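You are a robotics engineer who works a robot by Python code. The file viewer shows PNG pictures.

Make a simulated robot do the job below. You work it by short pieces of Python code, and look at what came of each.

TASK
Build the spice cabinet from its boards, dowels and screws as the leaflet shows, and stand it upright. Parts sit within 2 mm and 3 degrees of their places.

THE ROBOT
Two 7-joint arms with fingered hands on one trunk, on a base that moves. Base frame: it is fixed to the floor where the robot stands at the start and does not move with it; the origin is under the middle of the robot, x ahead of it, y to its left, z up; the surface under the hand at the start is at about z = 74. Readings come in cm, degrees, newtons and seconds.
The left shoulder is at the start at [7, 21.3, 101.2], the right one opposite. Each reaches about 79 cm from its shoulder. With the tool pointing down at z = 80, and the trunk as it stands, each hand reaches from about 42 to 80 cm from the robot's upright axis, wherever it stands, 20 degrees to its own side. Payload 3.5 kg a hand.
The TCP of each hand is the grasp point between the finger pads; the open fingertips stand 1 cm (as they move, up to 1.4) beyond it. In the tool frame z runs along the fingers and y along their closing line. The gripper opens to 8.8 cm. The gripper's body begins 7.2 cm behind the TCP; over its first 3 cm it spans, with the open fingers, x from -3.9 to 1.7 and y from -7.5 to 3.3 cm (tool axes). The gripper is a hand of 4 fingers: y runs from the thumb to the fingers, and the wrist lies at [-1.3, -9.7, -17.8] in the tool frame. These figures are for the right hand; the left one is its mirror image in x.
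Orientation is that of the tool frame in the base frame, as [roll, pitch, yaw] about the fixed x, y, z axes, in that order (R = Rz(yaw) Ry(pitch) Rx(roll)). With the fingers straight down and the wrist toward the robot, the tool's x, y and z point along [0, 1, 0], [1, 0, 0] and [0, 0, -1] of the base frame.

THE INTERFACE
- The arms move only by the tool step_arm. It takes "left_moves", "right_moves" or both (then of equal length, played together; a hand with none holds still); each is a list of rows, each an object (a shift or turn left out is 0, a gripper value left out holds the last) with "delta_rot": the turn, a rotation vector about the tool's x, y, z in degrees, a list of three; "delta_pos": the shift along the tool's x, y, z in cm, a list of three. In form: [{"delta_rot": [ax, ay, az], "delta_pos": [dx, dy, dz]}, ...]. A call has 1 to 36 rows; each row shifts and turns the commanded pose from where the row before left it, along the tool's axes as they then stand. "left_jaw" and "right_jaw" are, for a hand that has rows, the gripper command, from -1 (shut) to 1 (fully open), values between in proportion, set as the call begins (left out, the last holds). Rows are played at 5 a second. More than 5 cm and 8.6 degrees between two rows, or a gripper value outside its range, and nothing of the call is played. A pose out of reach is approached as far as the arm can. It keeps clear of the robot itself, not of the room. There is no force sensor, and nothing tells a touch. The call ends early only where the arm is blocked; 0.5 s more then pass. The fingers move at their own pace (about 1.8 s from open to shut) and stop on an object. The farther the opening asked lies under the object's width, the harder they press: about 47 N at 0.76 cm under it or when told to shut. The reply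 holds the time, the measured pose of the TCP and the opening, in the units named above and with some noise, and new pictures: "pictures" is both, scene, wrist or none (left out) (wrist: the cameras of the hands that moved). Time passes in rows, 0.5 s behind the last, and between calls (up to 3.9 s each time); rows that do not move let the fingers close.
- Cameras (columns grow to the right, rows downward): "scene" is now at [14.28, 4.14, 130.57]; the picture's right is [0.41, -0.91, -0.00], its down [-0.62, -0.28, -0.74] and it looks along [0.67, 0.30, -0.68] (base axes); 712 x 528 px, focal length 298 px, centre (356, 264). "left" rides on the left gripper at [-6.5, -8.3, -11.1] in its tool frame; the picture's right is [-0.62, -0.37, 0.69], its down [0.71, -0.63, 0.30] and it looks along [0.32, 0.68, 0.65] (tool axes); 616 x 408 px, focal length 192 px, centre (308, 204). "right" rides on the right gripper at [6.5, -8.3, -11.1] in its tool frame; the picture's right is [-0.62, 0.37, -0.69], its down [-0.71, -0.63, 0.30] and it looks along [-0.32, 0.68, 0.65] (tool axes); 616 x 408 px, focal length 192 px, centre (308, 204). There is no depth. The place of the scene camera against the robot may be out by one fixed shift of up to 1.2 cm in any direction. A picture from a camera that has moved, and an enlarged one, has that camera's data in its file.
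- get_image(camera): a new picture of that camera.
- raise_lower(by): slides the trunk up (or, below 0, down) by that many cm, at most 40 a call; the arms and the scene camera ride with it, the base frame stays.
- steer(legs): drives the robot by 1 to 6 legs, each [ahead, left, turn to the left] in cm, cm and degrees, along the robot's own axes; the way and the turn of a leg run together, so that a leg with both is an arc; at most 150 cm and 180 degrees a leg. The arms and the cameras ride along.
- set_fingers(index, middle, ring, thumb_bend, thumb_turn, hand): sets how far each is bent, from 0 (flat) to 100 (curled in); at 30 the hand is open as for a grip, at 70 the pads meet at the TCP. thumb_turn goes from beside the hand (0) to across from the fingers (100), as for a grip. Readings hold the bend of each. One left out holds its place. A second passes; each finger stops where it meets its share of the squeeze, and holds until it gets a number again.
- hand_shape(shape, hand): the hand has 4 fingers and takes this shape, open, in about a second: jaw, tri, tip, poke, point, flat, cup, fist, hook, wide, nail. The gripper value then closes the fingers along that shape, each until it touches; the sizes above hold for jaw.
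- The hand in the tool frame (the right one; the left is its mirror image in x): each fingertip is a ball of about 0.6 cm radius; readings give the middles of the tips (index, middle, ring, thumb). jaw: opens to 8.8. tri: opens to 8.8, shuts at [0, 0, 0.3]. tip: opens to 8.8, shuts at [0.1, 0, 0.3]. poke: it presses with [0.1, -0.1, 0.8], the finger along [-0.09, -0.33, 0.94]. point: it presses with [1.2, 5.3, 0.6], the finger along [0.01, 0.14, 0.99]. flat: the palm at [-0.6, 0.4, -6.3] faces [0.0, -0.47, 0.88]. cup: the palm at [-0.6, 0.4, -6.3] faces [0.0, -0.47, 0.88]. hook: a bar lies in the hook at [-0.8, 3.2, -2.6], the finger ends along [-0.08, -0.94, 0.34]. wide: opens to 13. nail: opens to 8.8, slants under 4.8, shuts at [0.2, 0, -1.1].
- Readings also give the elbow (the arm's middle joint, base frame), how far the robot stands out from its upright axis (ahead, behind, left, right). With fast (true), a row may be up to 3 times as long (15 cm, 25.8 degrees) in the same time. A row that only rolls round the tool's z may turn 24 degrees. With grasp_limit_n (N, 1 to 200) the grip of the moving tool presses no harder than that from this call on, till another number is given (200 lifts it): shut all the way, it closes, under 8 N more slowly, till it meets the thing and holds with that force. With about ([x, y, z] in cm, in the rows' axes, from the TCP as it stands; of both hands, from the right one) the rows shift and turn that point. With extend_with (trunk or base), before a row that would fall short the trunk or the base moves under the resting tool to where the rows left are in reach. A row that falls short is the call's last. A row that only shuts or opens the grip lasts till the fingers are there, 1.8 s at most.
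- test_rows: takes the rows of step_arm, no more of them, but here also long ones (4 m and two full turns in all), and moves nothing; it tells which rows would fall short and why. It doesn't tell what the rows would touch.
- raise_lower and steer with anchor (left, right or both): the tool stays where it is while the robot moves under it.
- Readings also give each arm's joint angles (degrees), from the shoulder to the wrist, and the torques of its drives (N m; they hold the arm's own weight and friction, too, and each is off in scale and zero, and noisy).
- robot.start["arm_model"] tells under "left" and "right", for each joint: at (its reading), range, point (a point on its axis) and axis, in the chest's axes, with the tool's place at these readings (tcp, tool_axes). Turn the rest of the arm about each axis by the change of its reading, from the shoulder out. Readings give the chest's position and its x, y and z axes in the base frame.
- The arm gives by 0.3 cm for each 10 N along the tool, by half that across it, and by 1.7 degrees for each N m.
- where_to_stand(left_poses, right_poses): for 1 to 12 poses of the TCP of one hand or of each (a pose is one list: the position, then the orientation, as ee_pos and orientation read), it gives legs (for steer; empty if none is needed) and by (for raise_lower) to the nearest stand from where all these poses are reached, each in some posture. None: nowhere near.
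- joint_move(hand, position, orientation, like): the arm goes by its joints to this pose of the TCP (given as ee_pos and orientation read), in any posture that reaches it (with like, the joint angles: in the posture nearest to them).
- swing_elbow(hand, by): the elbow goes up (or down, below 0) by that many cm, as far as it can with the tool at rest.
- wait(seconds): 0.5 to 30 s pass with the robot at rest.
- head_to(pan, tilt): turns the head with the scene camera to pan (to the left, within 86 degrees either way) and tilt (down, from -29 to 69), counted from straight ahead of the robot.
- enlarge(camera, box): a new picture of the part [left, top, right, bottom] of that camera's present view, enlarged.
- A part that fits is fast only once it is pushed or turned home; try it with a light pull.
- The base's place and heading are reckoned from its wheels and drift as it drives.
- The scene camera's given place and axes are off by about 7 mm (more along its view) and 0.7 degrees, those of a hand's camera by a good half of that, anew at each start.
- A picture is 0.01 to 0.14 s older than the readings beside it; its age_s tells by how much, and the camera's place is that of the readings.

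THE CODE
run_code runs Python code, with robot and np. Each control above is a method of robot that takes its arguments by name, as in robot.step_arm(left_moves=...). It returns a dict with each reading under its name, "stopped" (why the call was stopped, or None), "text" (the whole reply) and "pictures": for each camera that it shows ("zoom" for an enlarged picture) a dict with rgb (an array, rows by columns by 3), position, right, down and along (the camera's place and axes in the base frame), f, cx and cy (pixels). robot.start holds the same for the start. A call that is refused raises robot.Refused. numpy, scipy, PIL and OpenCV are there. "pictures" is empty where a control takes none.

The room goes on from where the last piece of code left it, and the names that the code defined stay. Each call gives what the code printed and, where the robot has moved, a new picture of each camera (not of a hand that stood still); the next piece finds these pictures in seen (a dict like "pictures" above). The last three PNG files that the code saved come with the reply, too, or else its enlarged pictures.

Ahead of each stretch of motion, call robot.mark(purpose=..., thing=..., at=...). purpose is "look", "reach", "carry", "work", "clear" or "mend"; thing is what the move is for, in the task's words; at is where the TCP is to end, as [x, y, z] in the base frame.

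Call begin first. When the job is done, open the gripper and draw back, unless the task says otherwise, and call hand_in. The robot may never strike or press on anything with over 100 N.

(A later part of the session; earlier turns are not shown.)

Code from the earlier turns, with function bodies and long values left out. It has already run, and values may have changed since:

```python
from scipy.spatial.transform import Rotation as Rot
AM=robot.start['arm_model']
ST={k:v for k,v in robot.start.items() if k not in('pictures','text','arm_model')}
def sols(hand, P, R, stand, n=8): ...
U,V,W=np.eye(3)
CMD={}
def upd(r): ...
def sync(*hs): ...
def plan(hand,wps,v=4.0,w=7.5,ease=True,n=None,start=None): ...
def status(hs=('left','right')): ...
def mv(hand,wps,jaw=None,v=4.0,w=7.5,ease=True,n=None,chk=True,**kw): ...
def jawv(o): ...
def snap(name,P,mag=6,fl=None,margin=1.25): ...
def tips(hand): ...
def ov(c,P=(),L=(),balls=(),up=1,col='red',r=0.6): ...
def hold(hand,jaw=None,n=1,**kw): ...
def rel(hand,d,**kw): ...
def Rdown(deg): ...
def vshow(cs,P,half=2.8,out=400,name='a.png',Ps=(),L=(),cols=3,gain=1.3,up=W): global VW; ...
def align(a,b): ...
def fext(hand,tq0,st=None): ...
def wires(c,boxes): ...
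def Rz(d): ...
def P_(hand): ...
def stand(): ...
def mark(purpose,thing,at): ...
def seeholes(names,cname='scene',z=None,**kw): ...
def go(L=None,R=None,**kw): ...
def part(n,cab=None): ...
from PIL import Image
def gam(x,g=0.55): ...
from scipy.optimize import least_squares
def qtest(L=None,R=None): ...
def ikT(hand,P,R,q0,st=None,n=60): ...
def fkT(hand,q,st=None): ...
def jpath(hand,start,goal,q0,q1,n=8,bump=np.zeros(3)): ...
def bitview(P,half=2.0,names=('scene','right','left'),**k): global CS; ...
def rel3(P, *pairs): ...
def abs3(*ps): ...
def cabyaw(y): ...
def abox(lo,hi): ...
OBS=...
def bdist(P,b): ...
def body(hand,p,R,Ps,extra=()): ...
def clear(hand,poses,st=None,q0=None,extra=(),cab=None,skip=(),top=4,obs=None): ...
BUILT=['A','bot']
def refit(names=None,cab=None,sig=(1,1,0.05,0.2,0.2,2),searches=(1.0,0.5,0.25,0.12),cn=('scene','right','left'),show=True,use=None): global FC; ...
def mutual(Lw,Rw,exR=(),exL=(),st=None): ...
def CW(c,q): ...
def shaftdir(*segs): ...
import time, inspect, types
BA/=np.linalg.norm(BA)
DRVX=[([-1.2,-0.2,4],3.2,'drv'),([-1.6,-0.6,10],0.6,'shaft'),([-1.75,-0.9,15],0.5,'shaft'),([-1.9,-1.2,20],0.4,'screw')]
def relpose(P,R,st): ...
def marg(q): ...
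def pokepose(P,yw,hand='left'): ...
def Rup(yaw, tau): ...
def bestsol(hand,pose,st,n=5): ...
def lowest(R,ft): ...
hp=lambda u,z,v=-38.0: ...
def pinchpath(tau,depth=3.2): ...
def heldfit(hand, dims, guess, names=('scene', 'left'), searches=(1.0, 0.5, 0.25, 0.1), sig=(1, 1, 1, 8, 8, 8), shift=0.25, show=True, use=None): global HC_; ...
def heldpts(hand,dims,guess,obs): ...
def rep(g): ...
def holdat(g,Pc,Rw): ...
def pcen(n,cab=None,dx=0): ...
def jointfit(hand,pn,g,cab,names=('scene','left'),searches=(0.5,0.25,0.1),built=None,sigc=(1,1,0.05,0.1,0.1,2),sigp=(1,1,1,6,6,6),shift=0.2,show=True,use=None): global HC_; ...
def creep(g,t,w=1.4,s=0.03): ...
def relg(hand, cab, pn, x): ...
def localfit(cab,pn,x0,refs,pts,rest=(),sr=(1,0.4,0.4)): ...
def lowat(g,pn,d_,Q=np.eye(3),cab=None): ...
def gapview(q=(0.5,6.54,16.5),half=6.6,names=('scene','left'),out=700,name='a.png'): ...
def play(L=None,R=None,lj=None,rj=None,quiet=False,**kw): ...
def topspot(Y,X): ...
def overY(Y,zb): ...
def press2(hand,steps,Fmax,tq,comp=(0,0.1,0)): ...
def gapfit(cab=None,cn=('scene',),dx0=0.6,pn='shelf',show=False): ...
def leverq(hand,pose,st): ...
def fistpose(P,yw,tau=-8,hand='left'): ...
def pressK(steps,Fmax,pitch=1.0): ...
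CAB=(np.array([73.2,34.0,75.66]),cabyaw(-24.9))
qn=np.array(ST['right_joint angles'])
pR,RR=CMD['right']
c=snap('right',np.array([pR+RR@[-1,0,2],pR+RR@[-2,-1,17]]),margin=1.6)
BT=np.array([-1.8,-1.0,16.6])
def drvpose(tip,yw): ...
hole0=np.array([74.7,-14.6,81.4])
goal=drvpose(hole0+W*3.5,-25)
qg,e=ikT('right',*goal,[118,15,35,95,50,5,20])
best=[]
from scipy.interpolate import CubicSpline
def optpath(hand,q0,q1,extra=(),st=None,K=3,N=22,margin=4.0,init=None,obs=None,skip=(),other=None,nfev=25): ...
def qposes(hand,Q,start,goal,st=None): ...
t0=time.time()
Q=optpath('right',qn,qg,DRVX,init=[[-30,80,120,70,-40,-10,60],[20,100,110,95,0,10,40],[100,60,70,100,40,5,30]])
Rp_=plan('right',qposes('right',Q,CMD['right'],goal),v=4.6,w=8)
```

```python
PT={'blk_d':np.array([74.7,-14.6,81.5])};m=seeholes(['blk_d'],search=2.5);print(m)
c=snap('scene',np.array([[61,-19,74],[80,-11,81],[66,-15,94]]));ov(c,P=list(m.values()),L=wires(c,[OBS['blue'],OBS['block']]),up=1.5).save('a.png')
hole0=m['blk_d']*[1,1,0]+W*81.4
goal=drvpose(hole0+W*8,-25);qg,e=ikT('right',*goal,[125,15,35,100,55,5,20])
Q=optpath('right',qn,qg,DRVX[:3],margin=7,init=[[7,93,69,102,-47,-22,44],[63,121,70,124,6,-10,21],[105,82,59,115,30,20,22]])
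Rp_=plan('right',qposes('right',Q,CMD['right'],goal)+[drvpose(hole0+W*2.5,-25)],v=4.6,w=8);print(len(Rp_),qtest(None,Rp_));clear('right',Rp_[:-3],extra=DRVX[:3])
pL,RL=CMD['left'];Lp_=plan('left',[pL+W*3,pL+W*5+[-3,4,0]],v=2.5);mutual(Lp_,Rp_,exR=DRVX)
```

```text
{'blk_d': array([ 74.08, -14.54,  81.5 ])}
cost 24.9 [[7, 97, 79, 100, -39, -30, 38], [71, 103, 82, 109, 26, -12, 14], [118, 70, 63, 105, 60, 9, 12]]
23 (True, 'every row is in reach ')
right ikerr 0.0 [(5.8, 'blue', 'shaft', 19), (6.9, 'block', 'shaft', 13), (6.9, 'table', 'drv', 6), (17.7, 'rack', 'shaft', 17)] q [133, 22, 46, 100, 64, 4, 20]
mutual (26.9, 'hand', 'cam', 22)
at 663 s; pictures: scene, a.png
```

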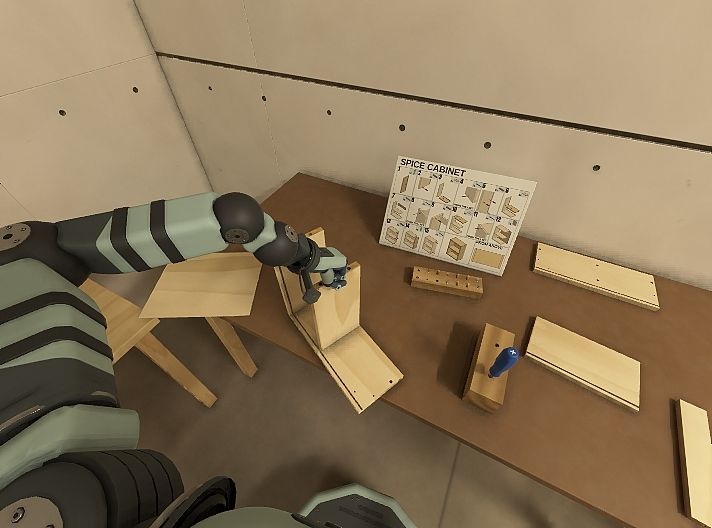

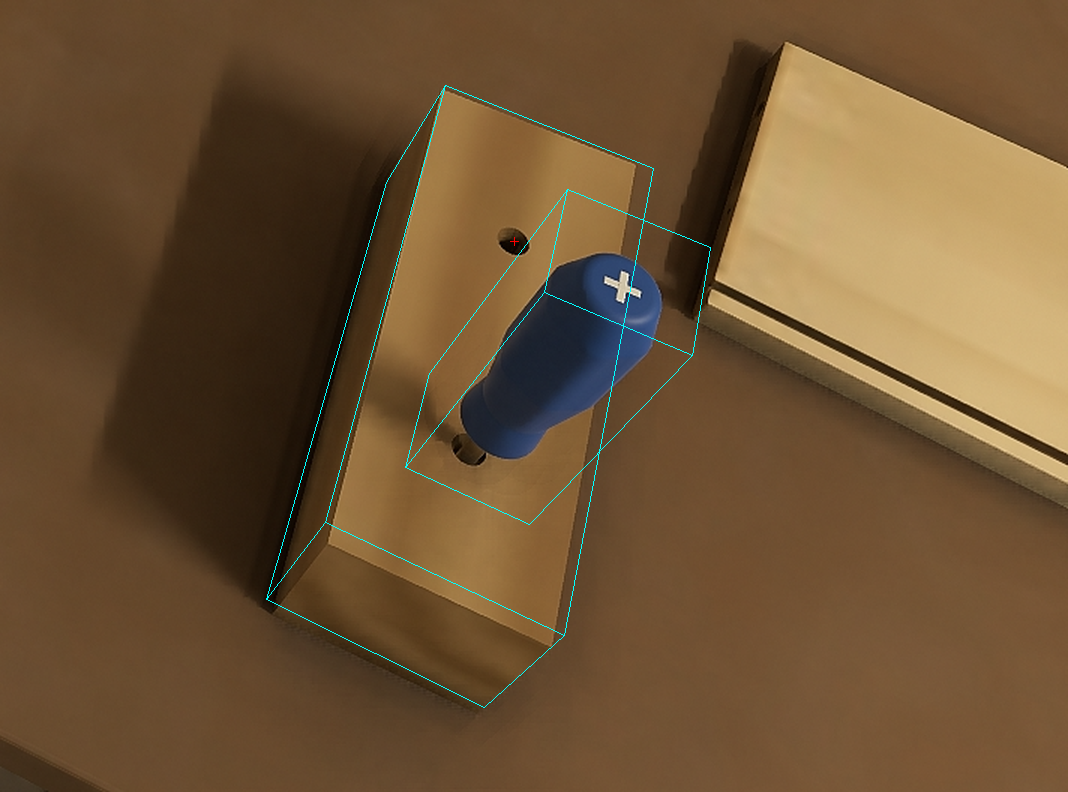

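```python
mark('carry','electric screwdriver',drvpose(hole0-W*6,-25)[0])
go(Lp_,Rp_);print(ST['right_fingertips'])
p,R=P_('right');bitview(hole0+W*3.5,half=5,names=('scene','right','left'),Ps=[p+R@BT,hole0])
```

```text
left at [ 56.68  26.68 103.84] dev [-0.1   0.19 -0.35] rot [0.  0.9 0.2] open 0.0 q [110, 68, 86, 122, 66, 3, -63]
right at [ 74.49 -13.21 100.42] dev [ 0.01  0.08 -0.16] rot [ 0.1 -0.  -0. ] open 2.36 q [120, 20, 54, 99, 74, 15, 21]
[[0.55, 1.26, 0.2], [-0.56, 2.29, 0.31], [-2.41, 2.43, -0.05], [-2.86, -1.77, -0.59]]
at 669 s; pictures: scene, right, left, a.png
```

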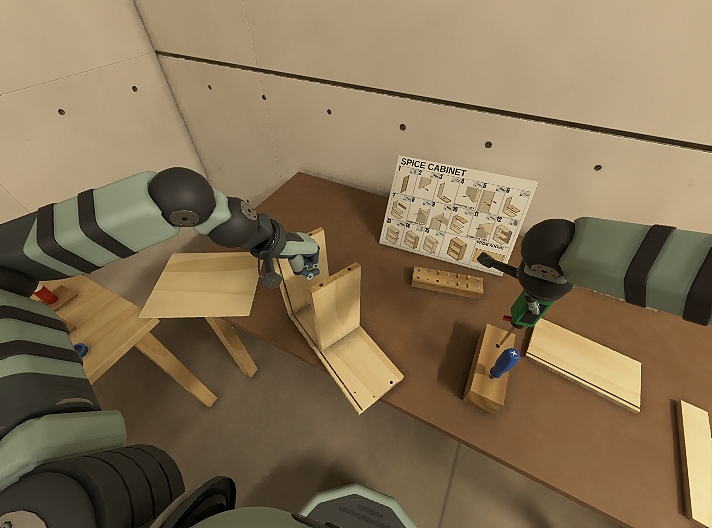

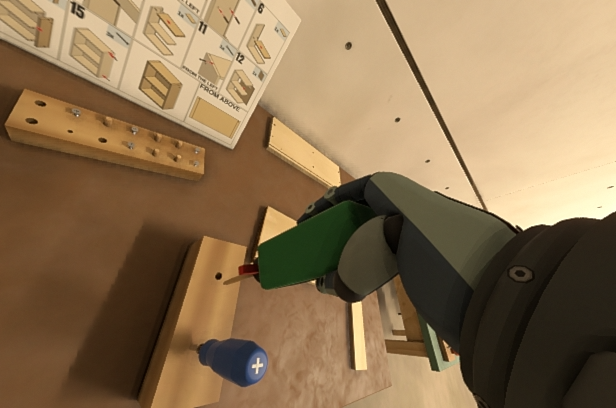

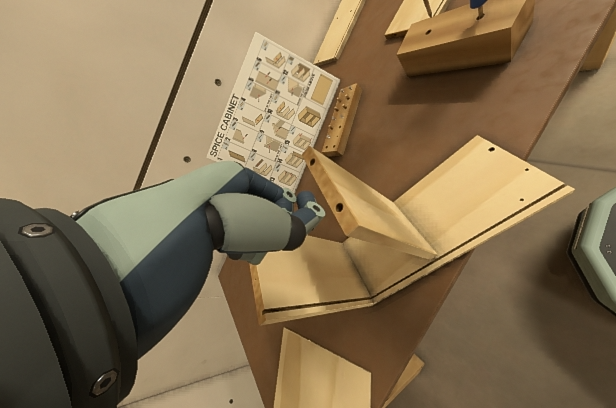

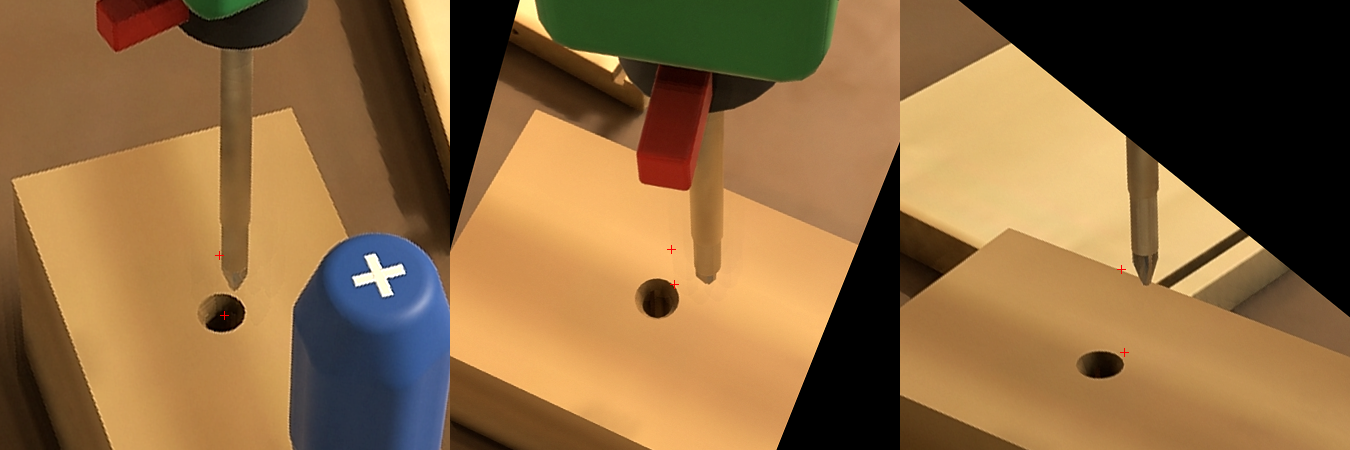

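```python
d=rel3(hole0+W,((234,290),(221,313)),((707,283),(657,298)),((1146,286),(1100,364)))
a=shaftdir(((234,290),(236,50)),((707,283),(708,115)),((1146,286),(1142,145)))
tipw=abs3((234,290),(707,283),(1146,286));BT=R.T@(tipw-p);BA=R.T@-a;print(BT,BA)
p0,R0=CMD['right'];Q_=align(a,W);piv=tipw+(p0-p);p1=piv+Q_@(p0-piv)+d
tqR=np.array(ST['right_joint torques'])
mv('right',[(p1+W*0.7,Q_@R0),(p1-W*1.2,Q_@R0)],v=0.9);print(fext('right',tqR))
bitview(hole0+W*2,half=4,names=('scene','right','left'))
```

```text
rel [ 1.45 -0.2  -2.74] res [ 0.05 -0.03 -0.01  0.07 -0.01 -0.01]
axis [ 0.03 -0.01  1.  ] tilt 2.1
abs (array([ 73.12, -14.24,  83.71]), array([0.21, 0.21, 0.14]))
[-2.04 -1.96 16.55] [-0.03 -0.11  0.99]
right at [ 75.35 -13.15  96.63] dev [-0.    0.13 -0.03] rot [ 0.1  0.2 -0.1] open 2.36 q [117, 16, 48, 97, 68, 19, 24]
[-1.71  0.54  1.68]
at 671 s; pictures: scene, right, a.png
```

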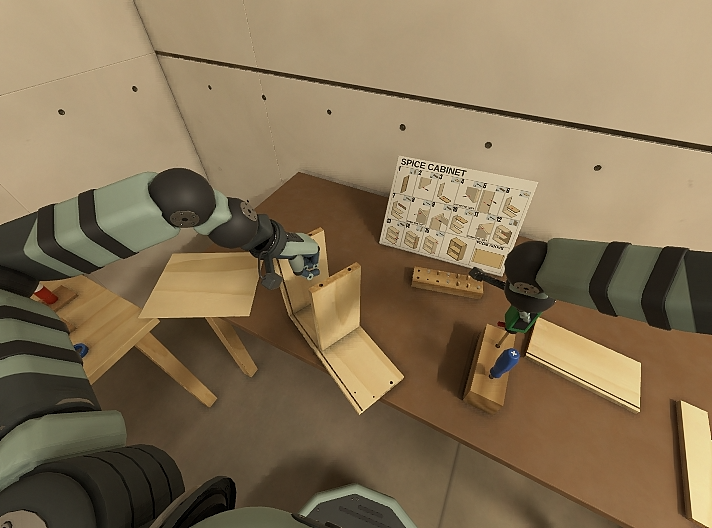

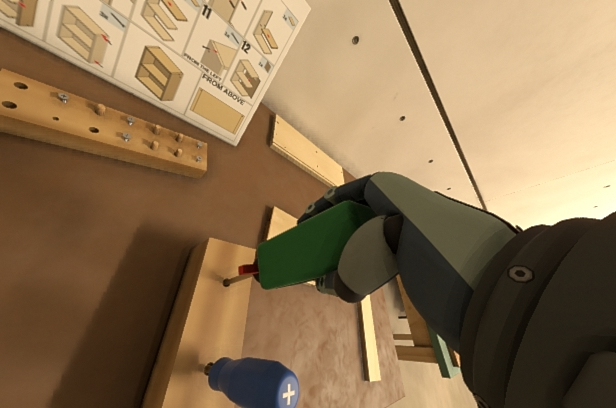

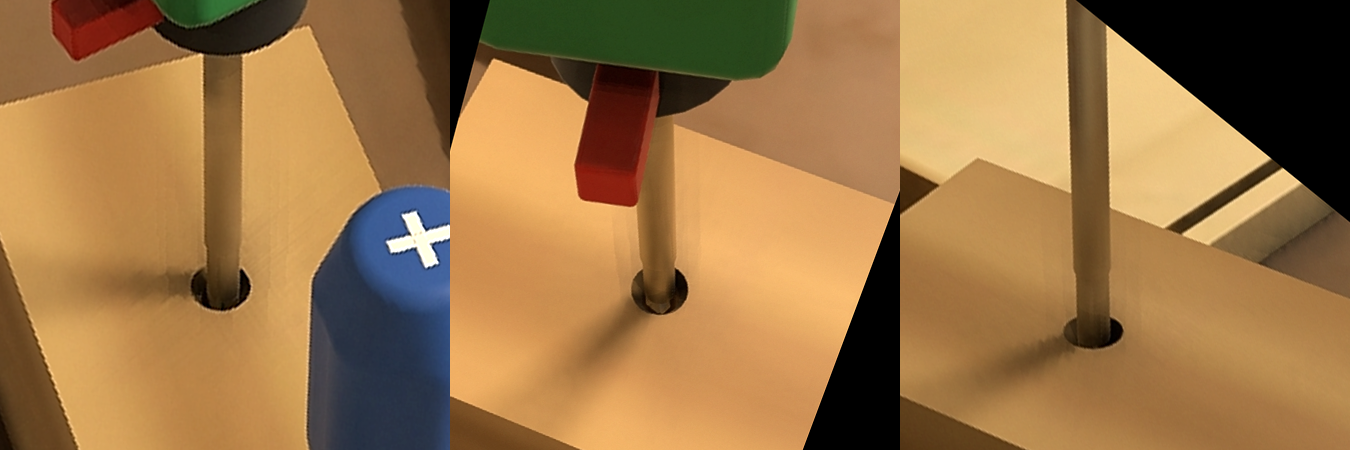

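```python
rel('right',-W*4.9,v=1.6,quiet=True);print(fext('right',tqR),P_('right')[0]+P_('right')[1]@BT)
for i in range(4):
    rel('right',-W*0.3,n=1,quiet=True);F=fext('right',tqR);print(F,(P_('right')[0]+P_('right')[1]@BT))
    if F[2]>3.5: break
bitview(hole0+W*7,half=9,names=('scene','right','left'))
```

```text
[-0.95  0.35 -0.16] [ 74.51 -14.49  74.96]
[-0.86  0.83 -0.65] [ 74.44 -14.42  74.66]
[-1.72  0.58  4.59] [ 74.58 -14.43  74.53]
at 673 s; pictures: scene, right, a.png
```

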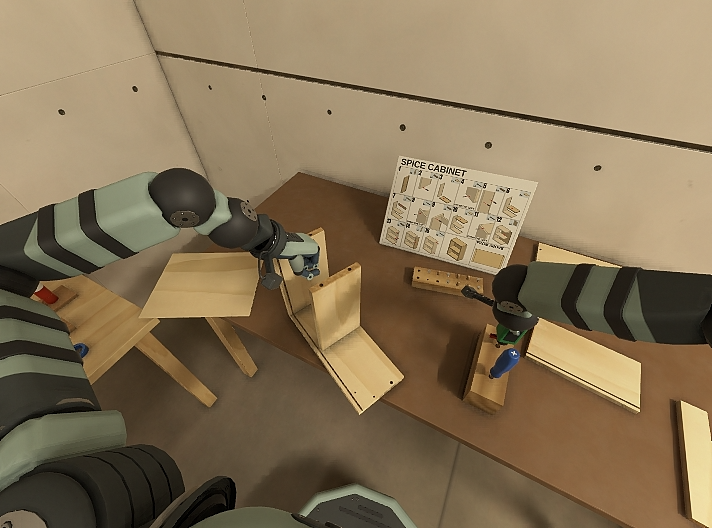

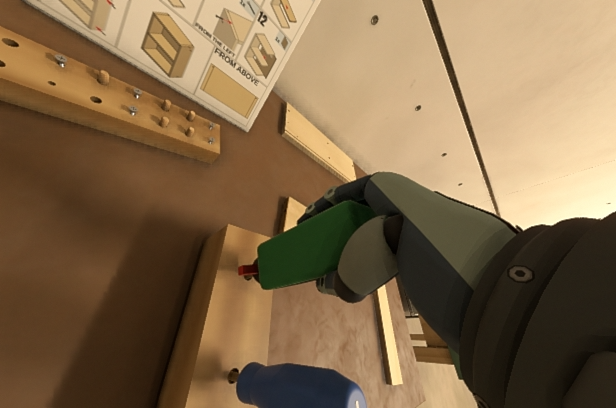

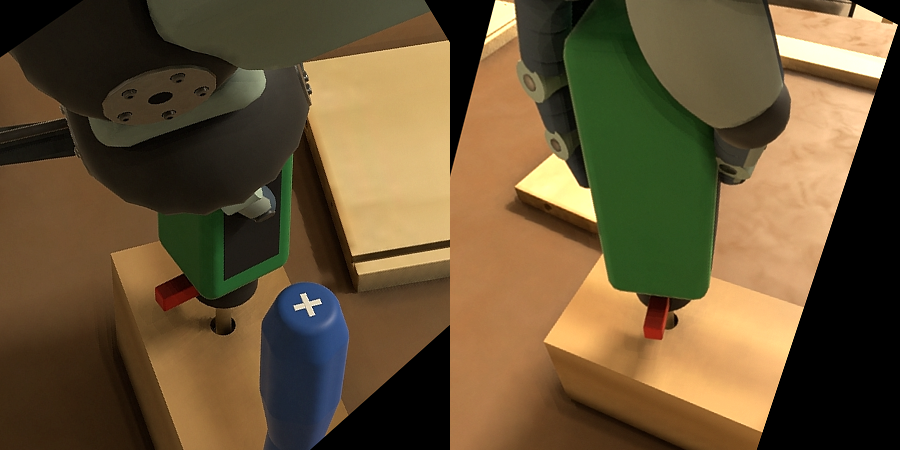

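```python
mark('clear','electric screwdriver',CMD['right'][0]+W*10)
hold('right',jawv(7.6),n=1,quiet=True);print(ST['right_fingertips'])
bitview(hole0+W*7,half=9,names=('scene','right'),name='b.png')
rel('right',W*9+[0.3,0,0],v=3)
bitview(hole0+W*7,half=9,names=('scene','right'))
```

```text
[[0.49, 4.3, 0.22], [-1.03, 4.51, 0.31], [-2.33, 4.65, 0.0], [0.03, -4.46, 0.21]]
right at [ 75.71 -13.09 100.1 ] dev [ 0.06  0.2  -0.06] rot [-0.  -0.  -0.1] open 7.56 q [122, 16, 48, 97, 69, 15, 22]
at 677 s; pictures: scene, right, b.png, a.png
```

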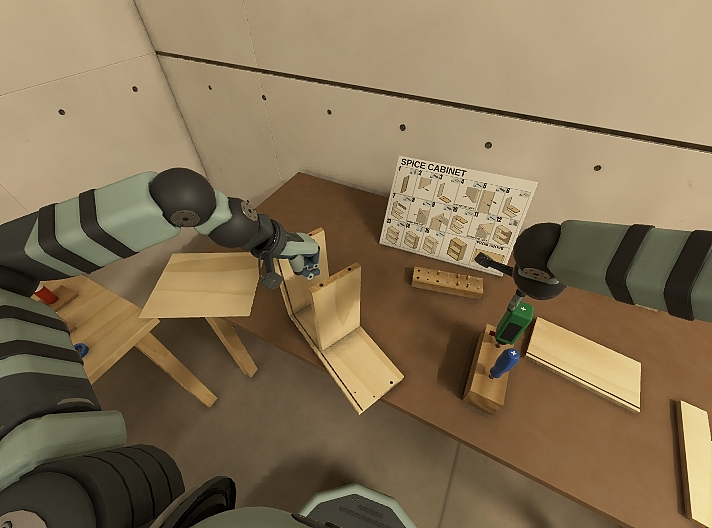

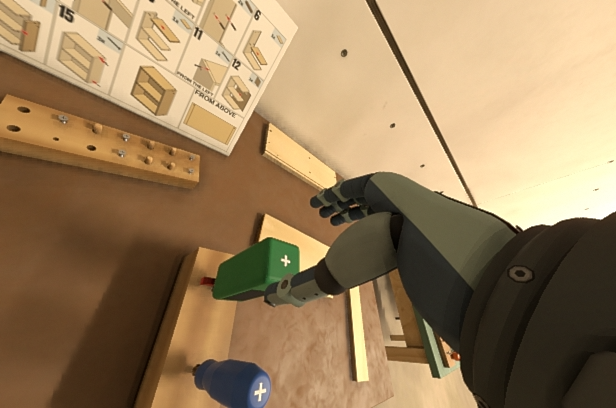

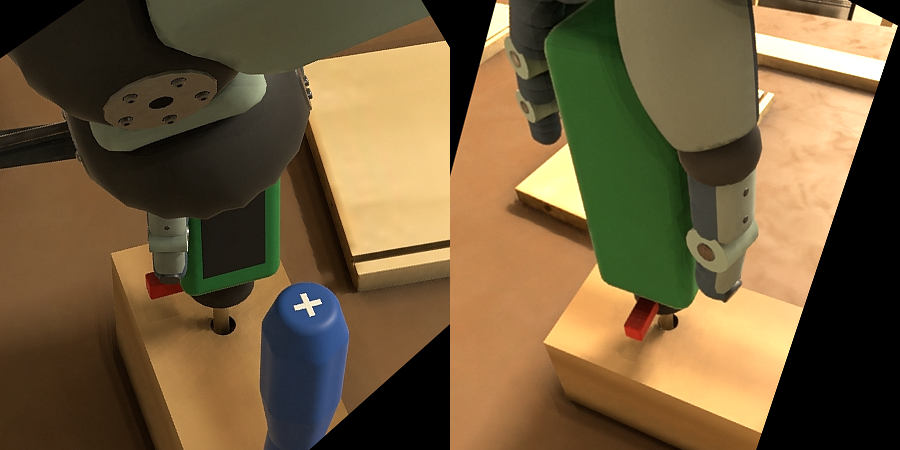

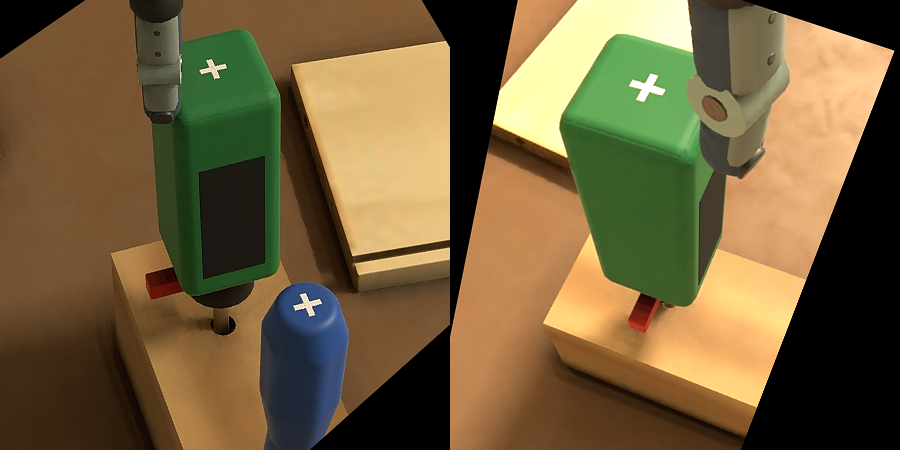

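```python
del OBS['shelfup']
OBS['drv']=abox([72.3,-16.8,81],[76.8,-12.2,96.6]);OBS['blue']=abox([63.5,-16.6,81],[67.3,-12.6,94]);OBS['block']=abox([60.2,-18.3,74],[79.2,-10.8,81.5])
tR=CW(CAB,[25.65,1.75,15.77])+[0.3,0,0];tL=CW(CAB,[25.65,11.35,15.77])+[0.25,0.2,0]
for yl,yr in ((-50,40),(-60,50),(-70,60),(-45,70),(-80,45),(-65,35)):
    a_=pokepose(tL,yl);b_=pokepose(tR,yr,'right');print(yl,yr,bestsol('left',a_,stand()),bestsol('right',b_,stand()),end=' ')
    mutual(plan('left',[a_]),plan('right',[(b_[0]+W*3,b_[1]),b_]))
```

```text
-50 40 (29, [141, 29, -21, 111, -54, -21, -70]) (23, [110, 0, 67, 92, 36, 29, -29]) mutual (4.1, 'hand', 'hand', 15)
-60 50 (39, [105, 73, 71, 105, 35, -37, -108]) (26, [110, 3, 63, 92, 24, 21, -40]) mutual (4.1, 'hand', 'hand', 15)
-70 60 (38, [98, 68, 81, 97, 46, -46, -120]) (28, [110, 5, 60, 89, 14, 11, -50]) mutual (3.9, 'hand', 'hand', 15)
-45 70 (28, [142, 27, -23, 114, -54, -16, -69]) (29, [109, 6, 58, 84, 8, -1, -58]) mutual (5.0, 'hand', 'hand', 15)
-80 45 (52, [116, 59, 52, 91, 31, -59, -120]) (25, [110, 2, 65, 92, 29, 25, -35]) mutual (3.1, 'hand', 'hand', 15)
-65 35 (38, [92, 71, 89, 100, 46, -40, -116]) (20, [110, -3, 68, 91, 42, 32, -22]) mutual (3.4, 'hand', 'hand', 15)
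at 677 s; pictures: none, as the robot has not moved
```

```python
mark('work','shelf',tR)
upd(robot.hand_shape(shape='poke',hand='right'));upd(robot.hand_shape(shape='poke',hand='left'));sync()
a_=pokepose(tL+W*1.0,-55);b_=pokepose(tR+W*1.0,55,'right');pR=CMD['right'][0]
Rp_=plan('right',[(pR+[-2,8,6],Rdown(5)),(b_[0]+W*3.5+[0,-3,0],b_[1]),b_],v=4.2,w=8);Lp_=plan('left',[(a_[0]+W*1.5,a_[1]),a_],n=len(Rp_))
clear('right',Rp_,obs={'shelf':part('shelf')});mutual(Lp_,Rp_);go(Lp_,Rp_)
Pm=(tL+tR)/2;bitview(Pm,half=7,names=('scene','right','left'),Ps=[tips('left')[0],tips('right')[0]]);CS_=CS
vshow([CS[0],CS[1],CS[2],CS[0],CS[1],CS[2]],[tL,tL,tL,tR,tR,tR],half=2.6,out=450,Ps=[tips('left')[0],tips('right')[0]])
```

```text
right ikerr 0.0 [(1.4, 'shelf', 'tcp', 13), (3.6, 'drv', 'tcp', 0), (10.0, 'blue', 'tcp', 0), (13.6, 'bot', 'hand', 13)] q [108, 6, 67, 91, 23, 17, -48]
mutual (4.4, 'hand', 'hand', 13)
left at [ 56.61  24.97 103.1 ] dev [ 0.08 -0.06 -0.01] rot [-0.3  0.2 -0.1] open 0.0 q [100, 76, 82, 110, 38, -31, -104]
right at [ 65.1   20.11 103.06] dev [-0.19  0.03 -0.05] rot [0.  0.1 0. ] open 0.03 q [114, 4, 60, 93, 18, 16, -42]
at 683 s; pictures: scene, right, left, a.png
```

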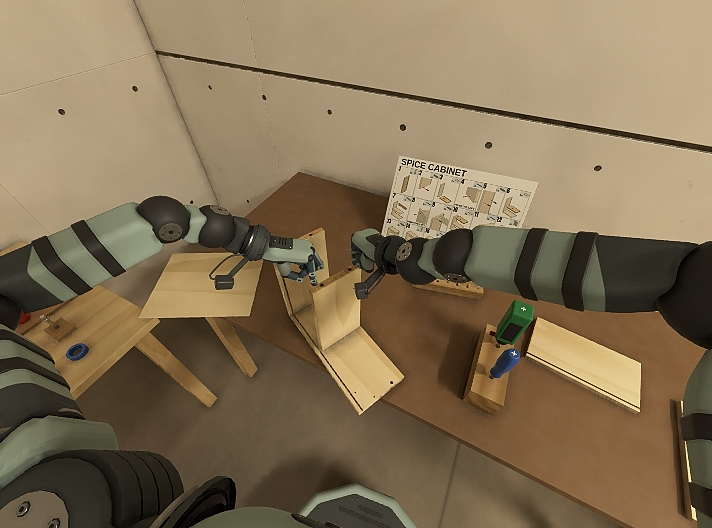

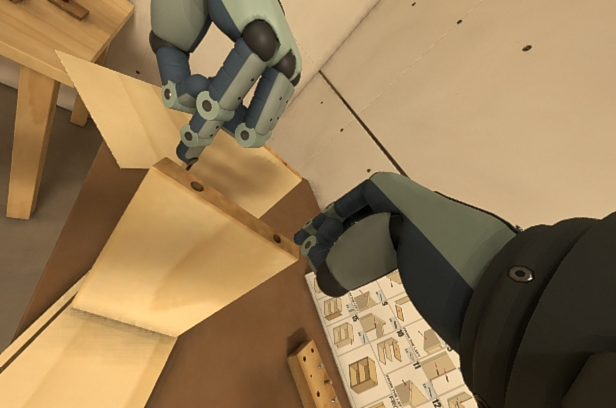

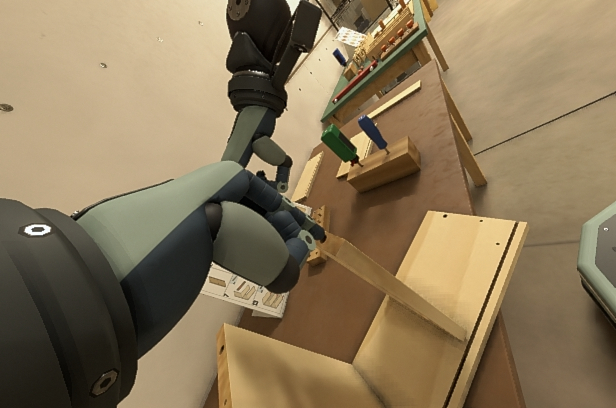

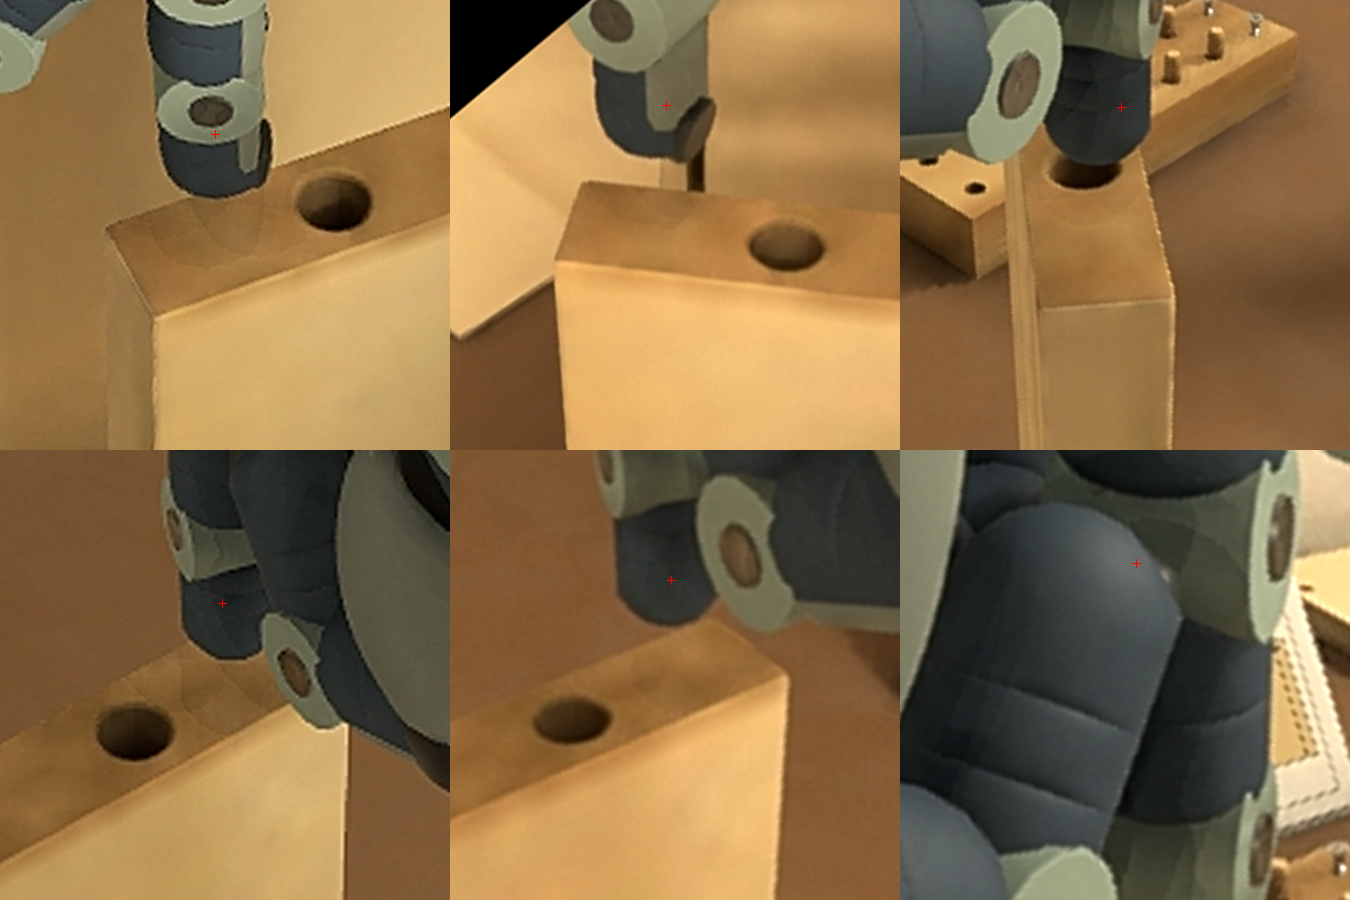

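```python
Yc=CAB[1][:,1];Zc=CAB[1][:,2]
dL=rel3(tL,((214,144),(334,201)),((650,107),(787,245)),((1098,112),(1085,172)))+Yc*1.28
dR=rel3(tR,((232,607),(135,732)),((666,576),(572,720)))-Yc*1.28;print(dL,dR)
play(L=plan('left',[CMD['left'][0]+dL+W*0.75],n=2),R=plan('right',[CMD['right'][0]+dR+W*0.75],n=2),quiet=True)
tqL=np.array(ST['left_joint torques']);tqR=np.array(ST['right_joint torques']);bL=tips('left')[0];bR=tips('right')[0];print(bL,bR)
def pressboth(steps,Fmax):
    for sl,sr in steps:
        play(L=plan('left',[CMD['left'][0]-W*sl],n=2,ease=False),R=plan('right',[CMD['right'][0]-W*sr],n=2,ease=False),quiet=True)
        FL=fext('left',tqL);FR=fext('right',tqR);print('FL',FL.round(1),'FR',FR.round(1),'tips',(tips('left')[0]-bL).round(2),(tips('right')[0]-bR).round(2))
        if max(FL[2],FR[2])>Fmax: break
pressboth([(1.0,1.0),(0.8,0.8),(0.6,0.6)],34);status()
def topview():
    bitview(Pm,half=7,names=('scene','right','left'));vshow([CS[0],CS[2],CS[0],CS[1]],[tL,tL,tR,tR],half=2.6,out=350,cols=4)
topview()
```

```text
rel [ 1.42 -0.63 -1.96] res [ 0.02  0.04 -0.05  0.03 -0.07 -0.05]
rel [-0.72  0.86 -1.93] res [ 0.02 -0.   -0.02  0.  ]
[ 0.25 -0.1  -1.96] [ 0.44  0.32 -1.93]
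[ 56.58  24.83 101.72] [ 65.58  20.64 101.58]
FL [-1.4  1.7 15.4] FR [-0.2 -2.4 12.5] tips [ 0.03 -0.15 -0.16] [-0.26 -0.11  0.01]
FL [-2.2  2.6 27.2] FR [ 2.2 -0.2 19.7] tips [-0.03 -0.09 -0.04] [-0.28 -0.19 -0.03]
FL [-2.3  4.7 34.1] FR [ 0.6 -3.4 27.2] tips [-0.06 -0.13 -0.33] [-0.36 -0.2  -0.26]
left at [ 56.65  24.82 101.59] dev [-0.14 -0.12  2.09] rot [-0.6 -1.7 -0.1] open 0.0 q [97, 76, 79, 108, 34, -30, -106]
right at [ 65.36  20.35 101.5 ] dev [-0.37 -0.04  1.97] rot [ 1.5 -0.9 -0.3] open 0.03 q [110, 3, 58, 90, 14, 17, -45]
at 686 s; pictures: scene, right, left, a.png
```

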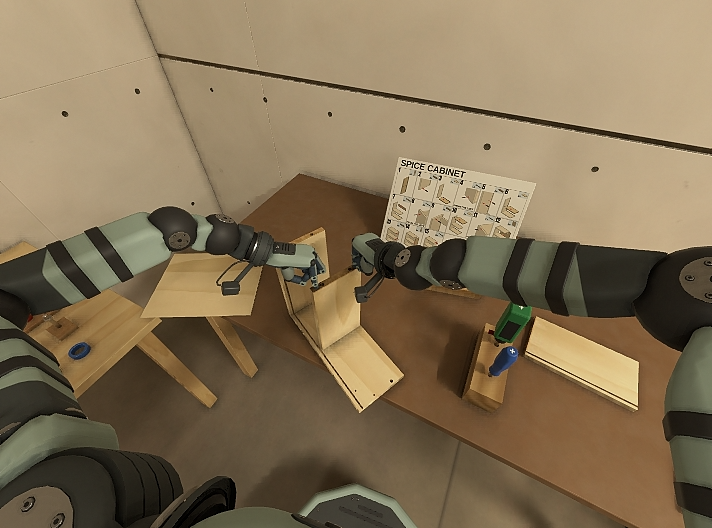

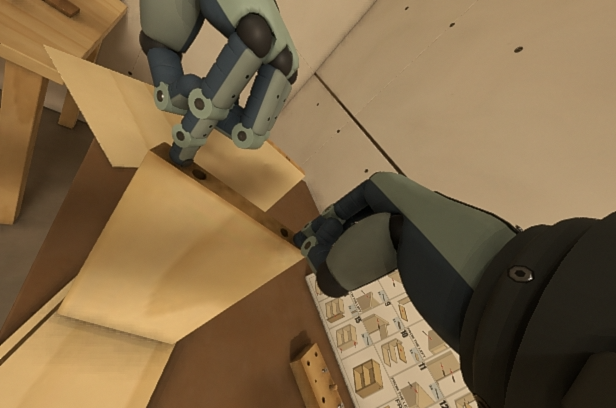

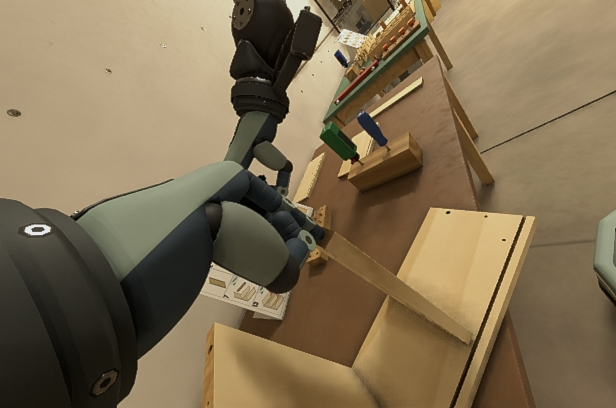

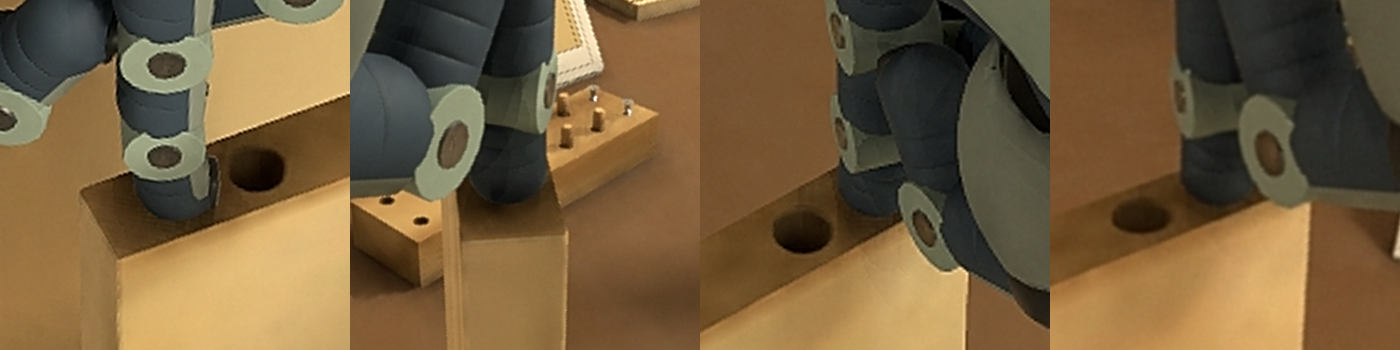

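```python
pressboth([(0.4,0.8),(0.4,0.5),(0.3,0.3)],43);status()
x=gapfit(dx0=0.2,cn=('scene','right','left'),show=False)
P=CW(CAB,[0.3,11.8,15.8]);bitview(P,half=2.5);vshow(CS,P,half=2.5,out=460)
```

```text
FL [ 1.6  3.7 34.1] FR [ 1.6 -1.3 33.5] tips [ 0.03 -0.25 -0.47] [-0.28 -0.09 -0.39]
FL [ 0.2  7.3 38.5] FR [ 0.4 -4.4 38.8] tips [ 0.22 -0.14 -0.67] [-0.28 -0.06 -0.53]
FL [ 1.1  9.  40.5] FR [-0.4 -7.4 40. ] tips [ 0.02 -0.14 -0.85] [-0.1  -0.1  -0.88]
left at [ 56.73  24.82 101.07] dev [-0.06 -0.13  2.67] rot [-0.7 -2.2  0. ] open 0.0 q [96, 75, 79, 107, 32, -30, -107]
right at [ 65.51  20.17 100.98] dev [-0.22 -0.22  3.05] rot [ 2.5 -1.3 -0.4] open 0.03 q [109, 4, 58, 90, 13, 19, -46]
gap 0.00 tilt [-0.06 -0.25] cab [73.29 34.35 75.65] [0.22 0.07 0.16]
at 689 s; pictures: scene, right, left, a.png
```

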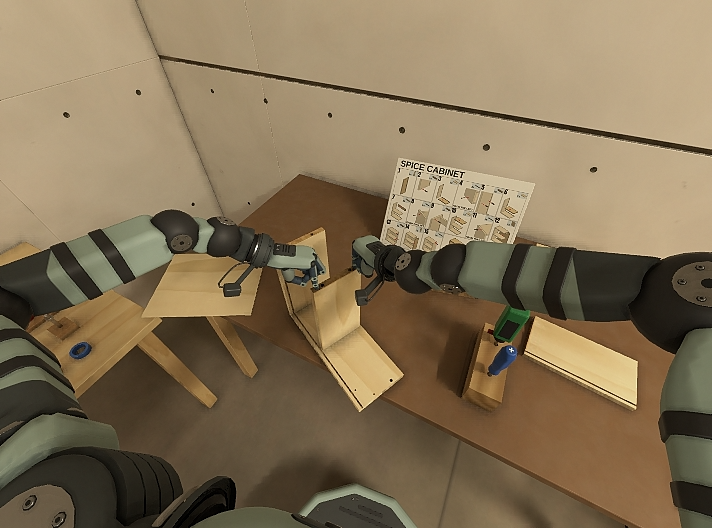

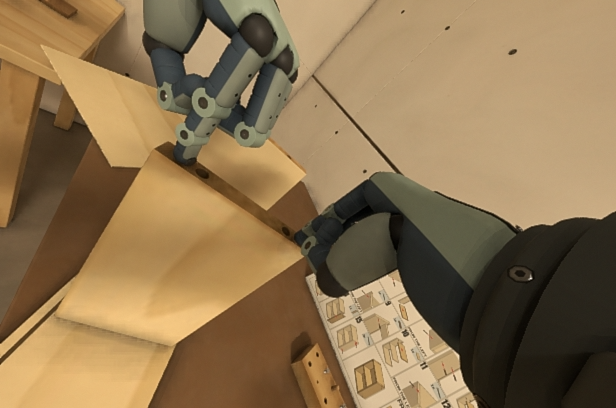

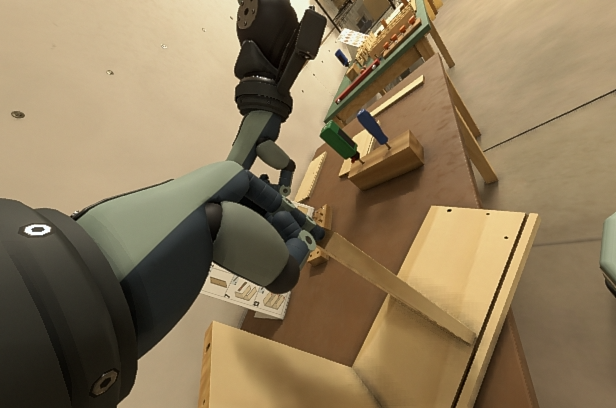

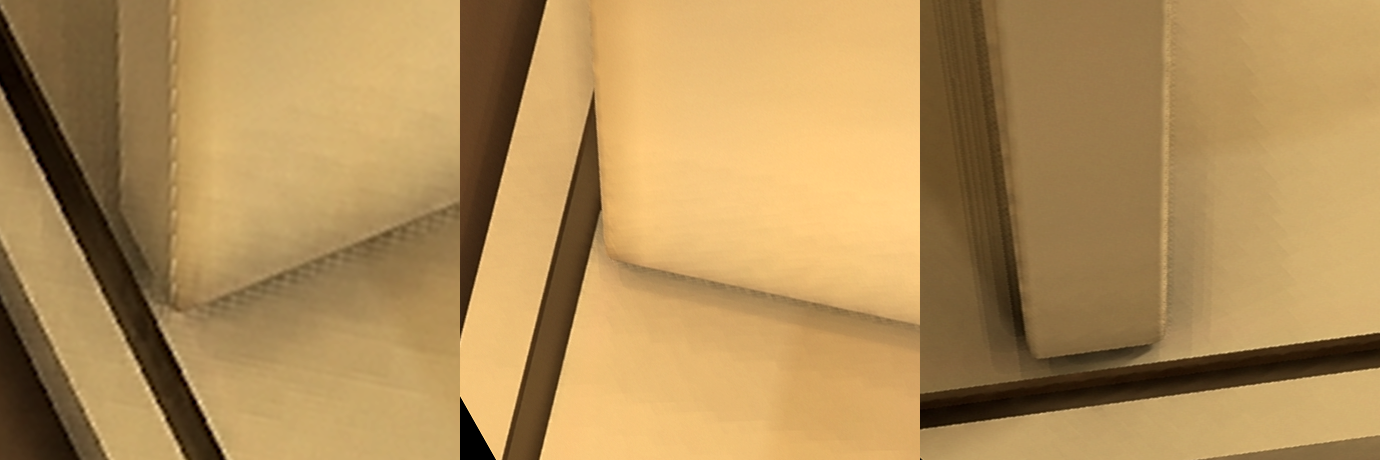

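```python
pressboth([(0.45,0.3),(0.3,0.2)],47);status()
bitview(P,half=2.5);vshow(CS,P,half=2.5,out=460)
```

```text
FL [-3.3 13.7 47.6] FR [ -2.  -13.1  45.5] tips [ 0.08 -0.11 -0.92] [-0.11 -0.13 -0.84]
left at [ 56.72  24.98 101.06] dev [-0.07  0.04  3.11] rot [-0.8 -2.7  0.3] open 0.0 q [96, 75, 78, 107, 32, -31, -107]
right at [ 65.35  20.14 100.91] dev [-0.38 -0.25  3.28] rot [ 2.5 -1.5 -0.5] open 0.03 q [108, 3, 57, 90, 12, 19, -47]
at 690 s; pictures: scene, a.png
```

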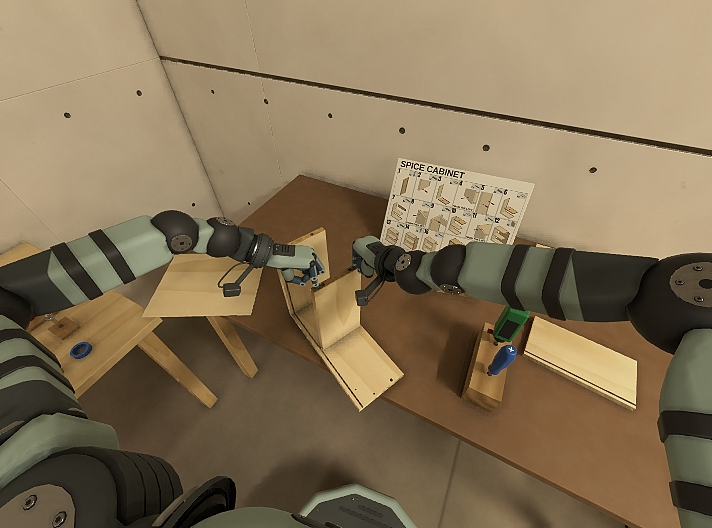

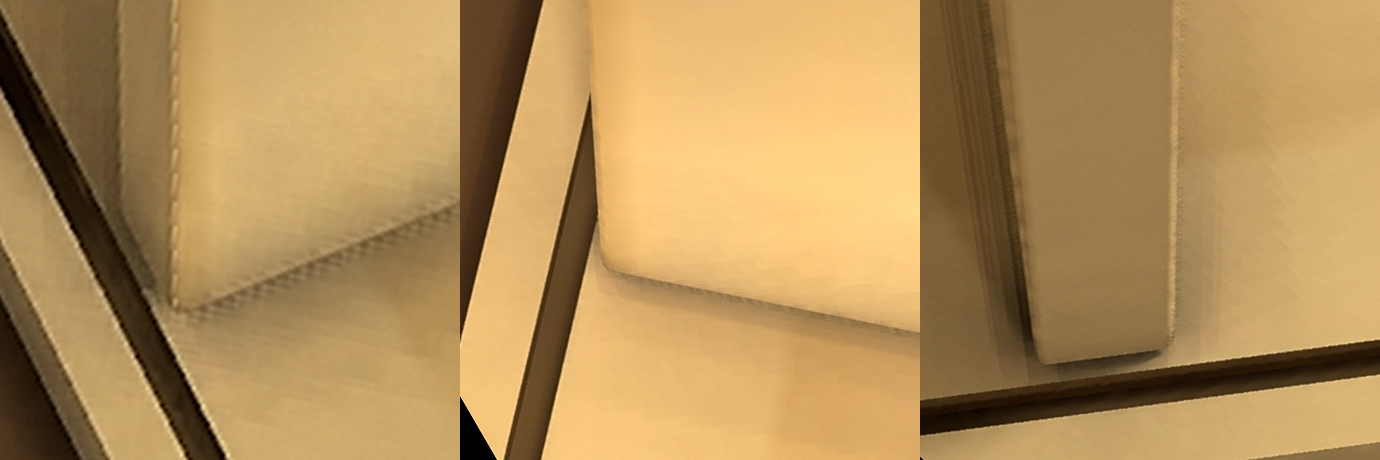

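```python
mark('clear','shelf',CMD['left'][0]+W*7)
play(L=plan('left',[CMD['left'][0]+W*3.3,CMD['left'][0]+W*7],v=1.8),R=plan('right',[CMD['right'][0]+W*3.4,CMD['right'][0]+W*7.2],v=1.8));sync();DEVMAX=[3,3.5]
BUILT=['A','bot','shelf'];CAB=refit(cab=CAB,cn=('scene',),sig=(1,1,0.03,0.1,0.1,2),show=False);print(CAB[0])
railc=np.array([71.5,-58.0,74.83]);ra=-4.0;dr=Rz(ra)@U
pkR=(railc-dr*5.8+W*0.25,Rdown(ra-90))
for st in ((27,-28,-20,120),(27,-35,-15,120),(25,-30,-10,120),(27,-40,-10,120),(27,-22,-25,120)):
    print(st,bestsol('left',pkR,st,n=6),bestsol('right',relpose((42,-38,108),Rup(-15,35),st),st))
```

```text
left at [ 56.91  24.87 104.87] dev [ 0.12 -0.07 -0.08] rot [-0.2  0.   0. ] open 0.0 q [99, 76, 86, 110, 41, -31, -102]
right at [ 65.59  20.33 104.97] dev [-0.15 -0.07  0.14] rot [-0.   0.2  0.1] open 0.03 q [115, 4, 61, 92, 20, 13, -42]
fit [73.17 34.14 75.7   0.08  0.17  0.13] n 461 inl 347 edges 23 sd [0.02 0.02 0.02 0.04 0.05 0.04] shift 
yaw -24.77
[73.17 34.14 75.7 ]
(27, -28, -20, 120) (11, [81, -12, 41, 61, 6, -6, -76]) None
(27, -35, -15, 120) (16, [85, -7, 38, 73, 3, -2, -79]) None
(25, -30, -10, 120) (5, [66, -18, 72, 38, 33, -10, -115]) None
(27, -40, -10, 120) (32, [58, 9, 91, 74, 41, 11, -125]) None
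(27, -22, -25, 120) (6, [78, -17, 37, 46, 6, -12, -69]) None
at 692 s; pictures: scene, right, left, 2293_zoom.png
```

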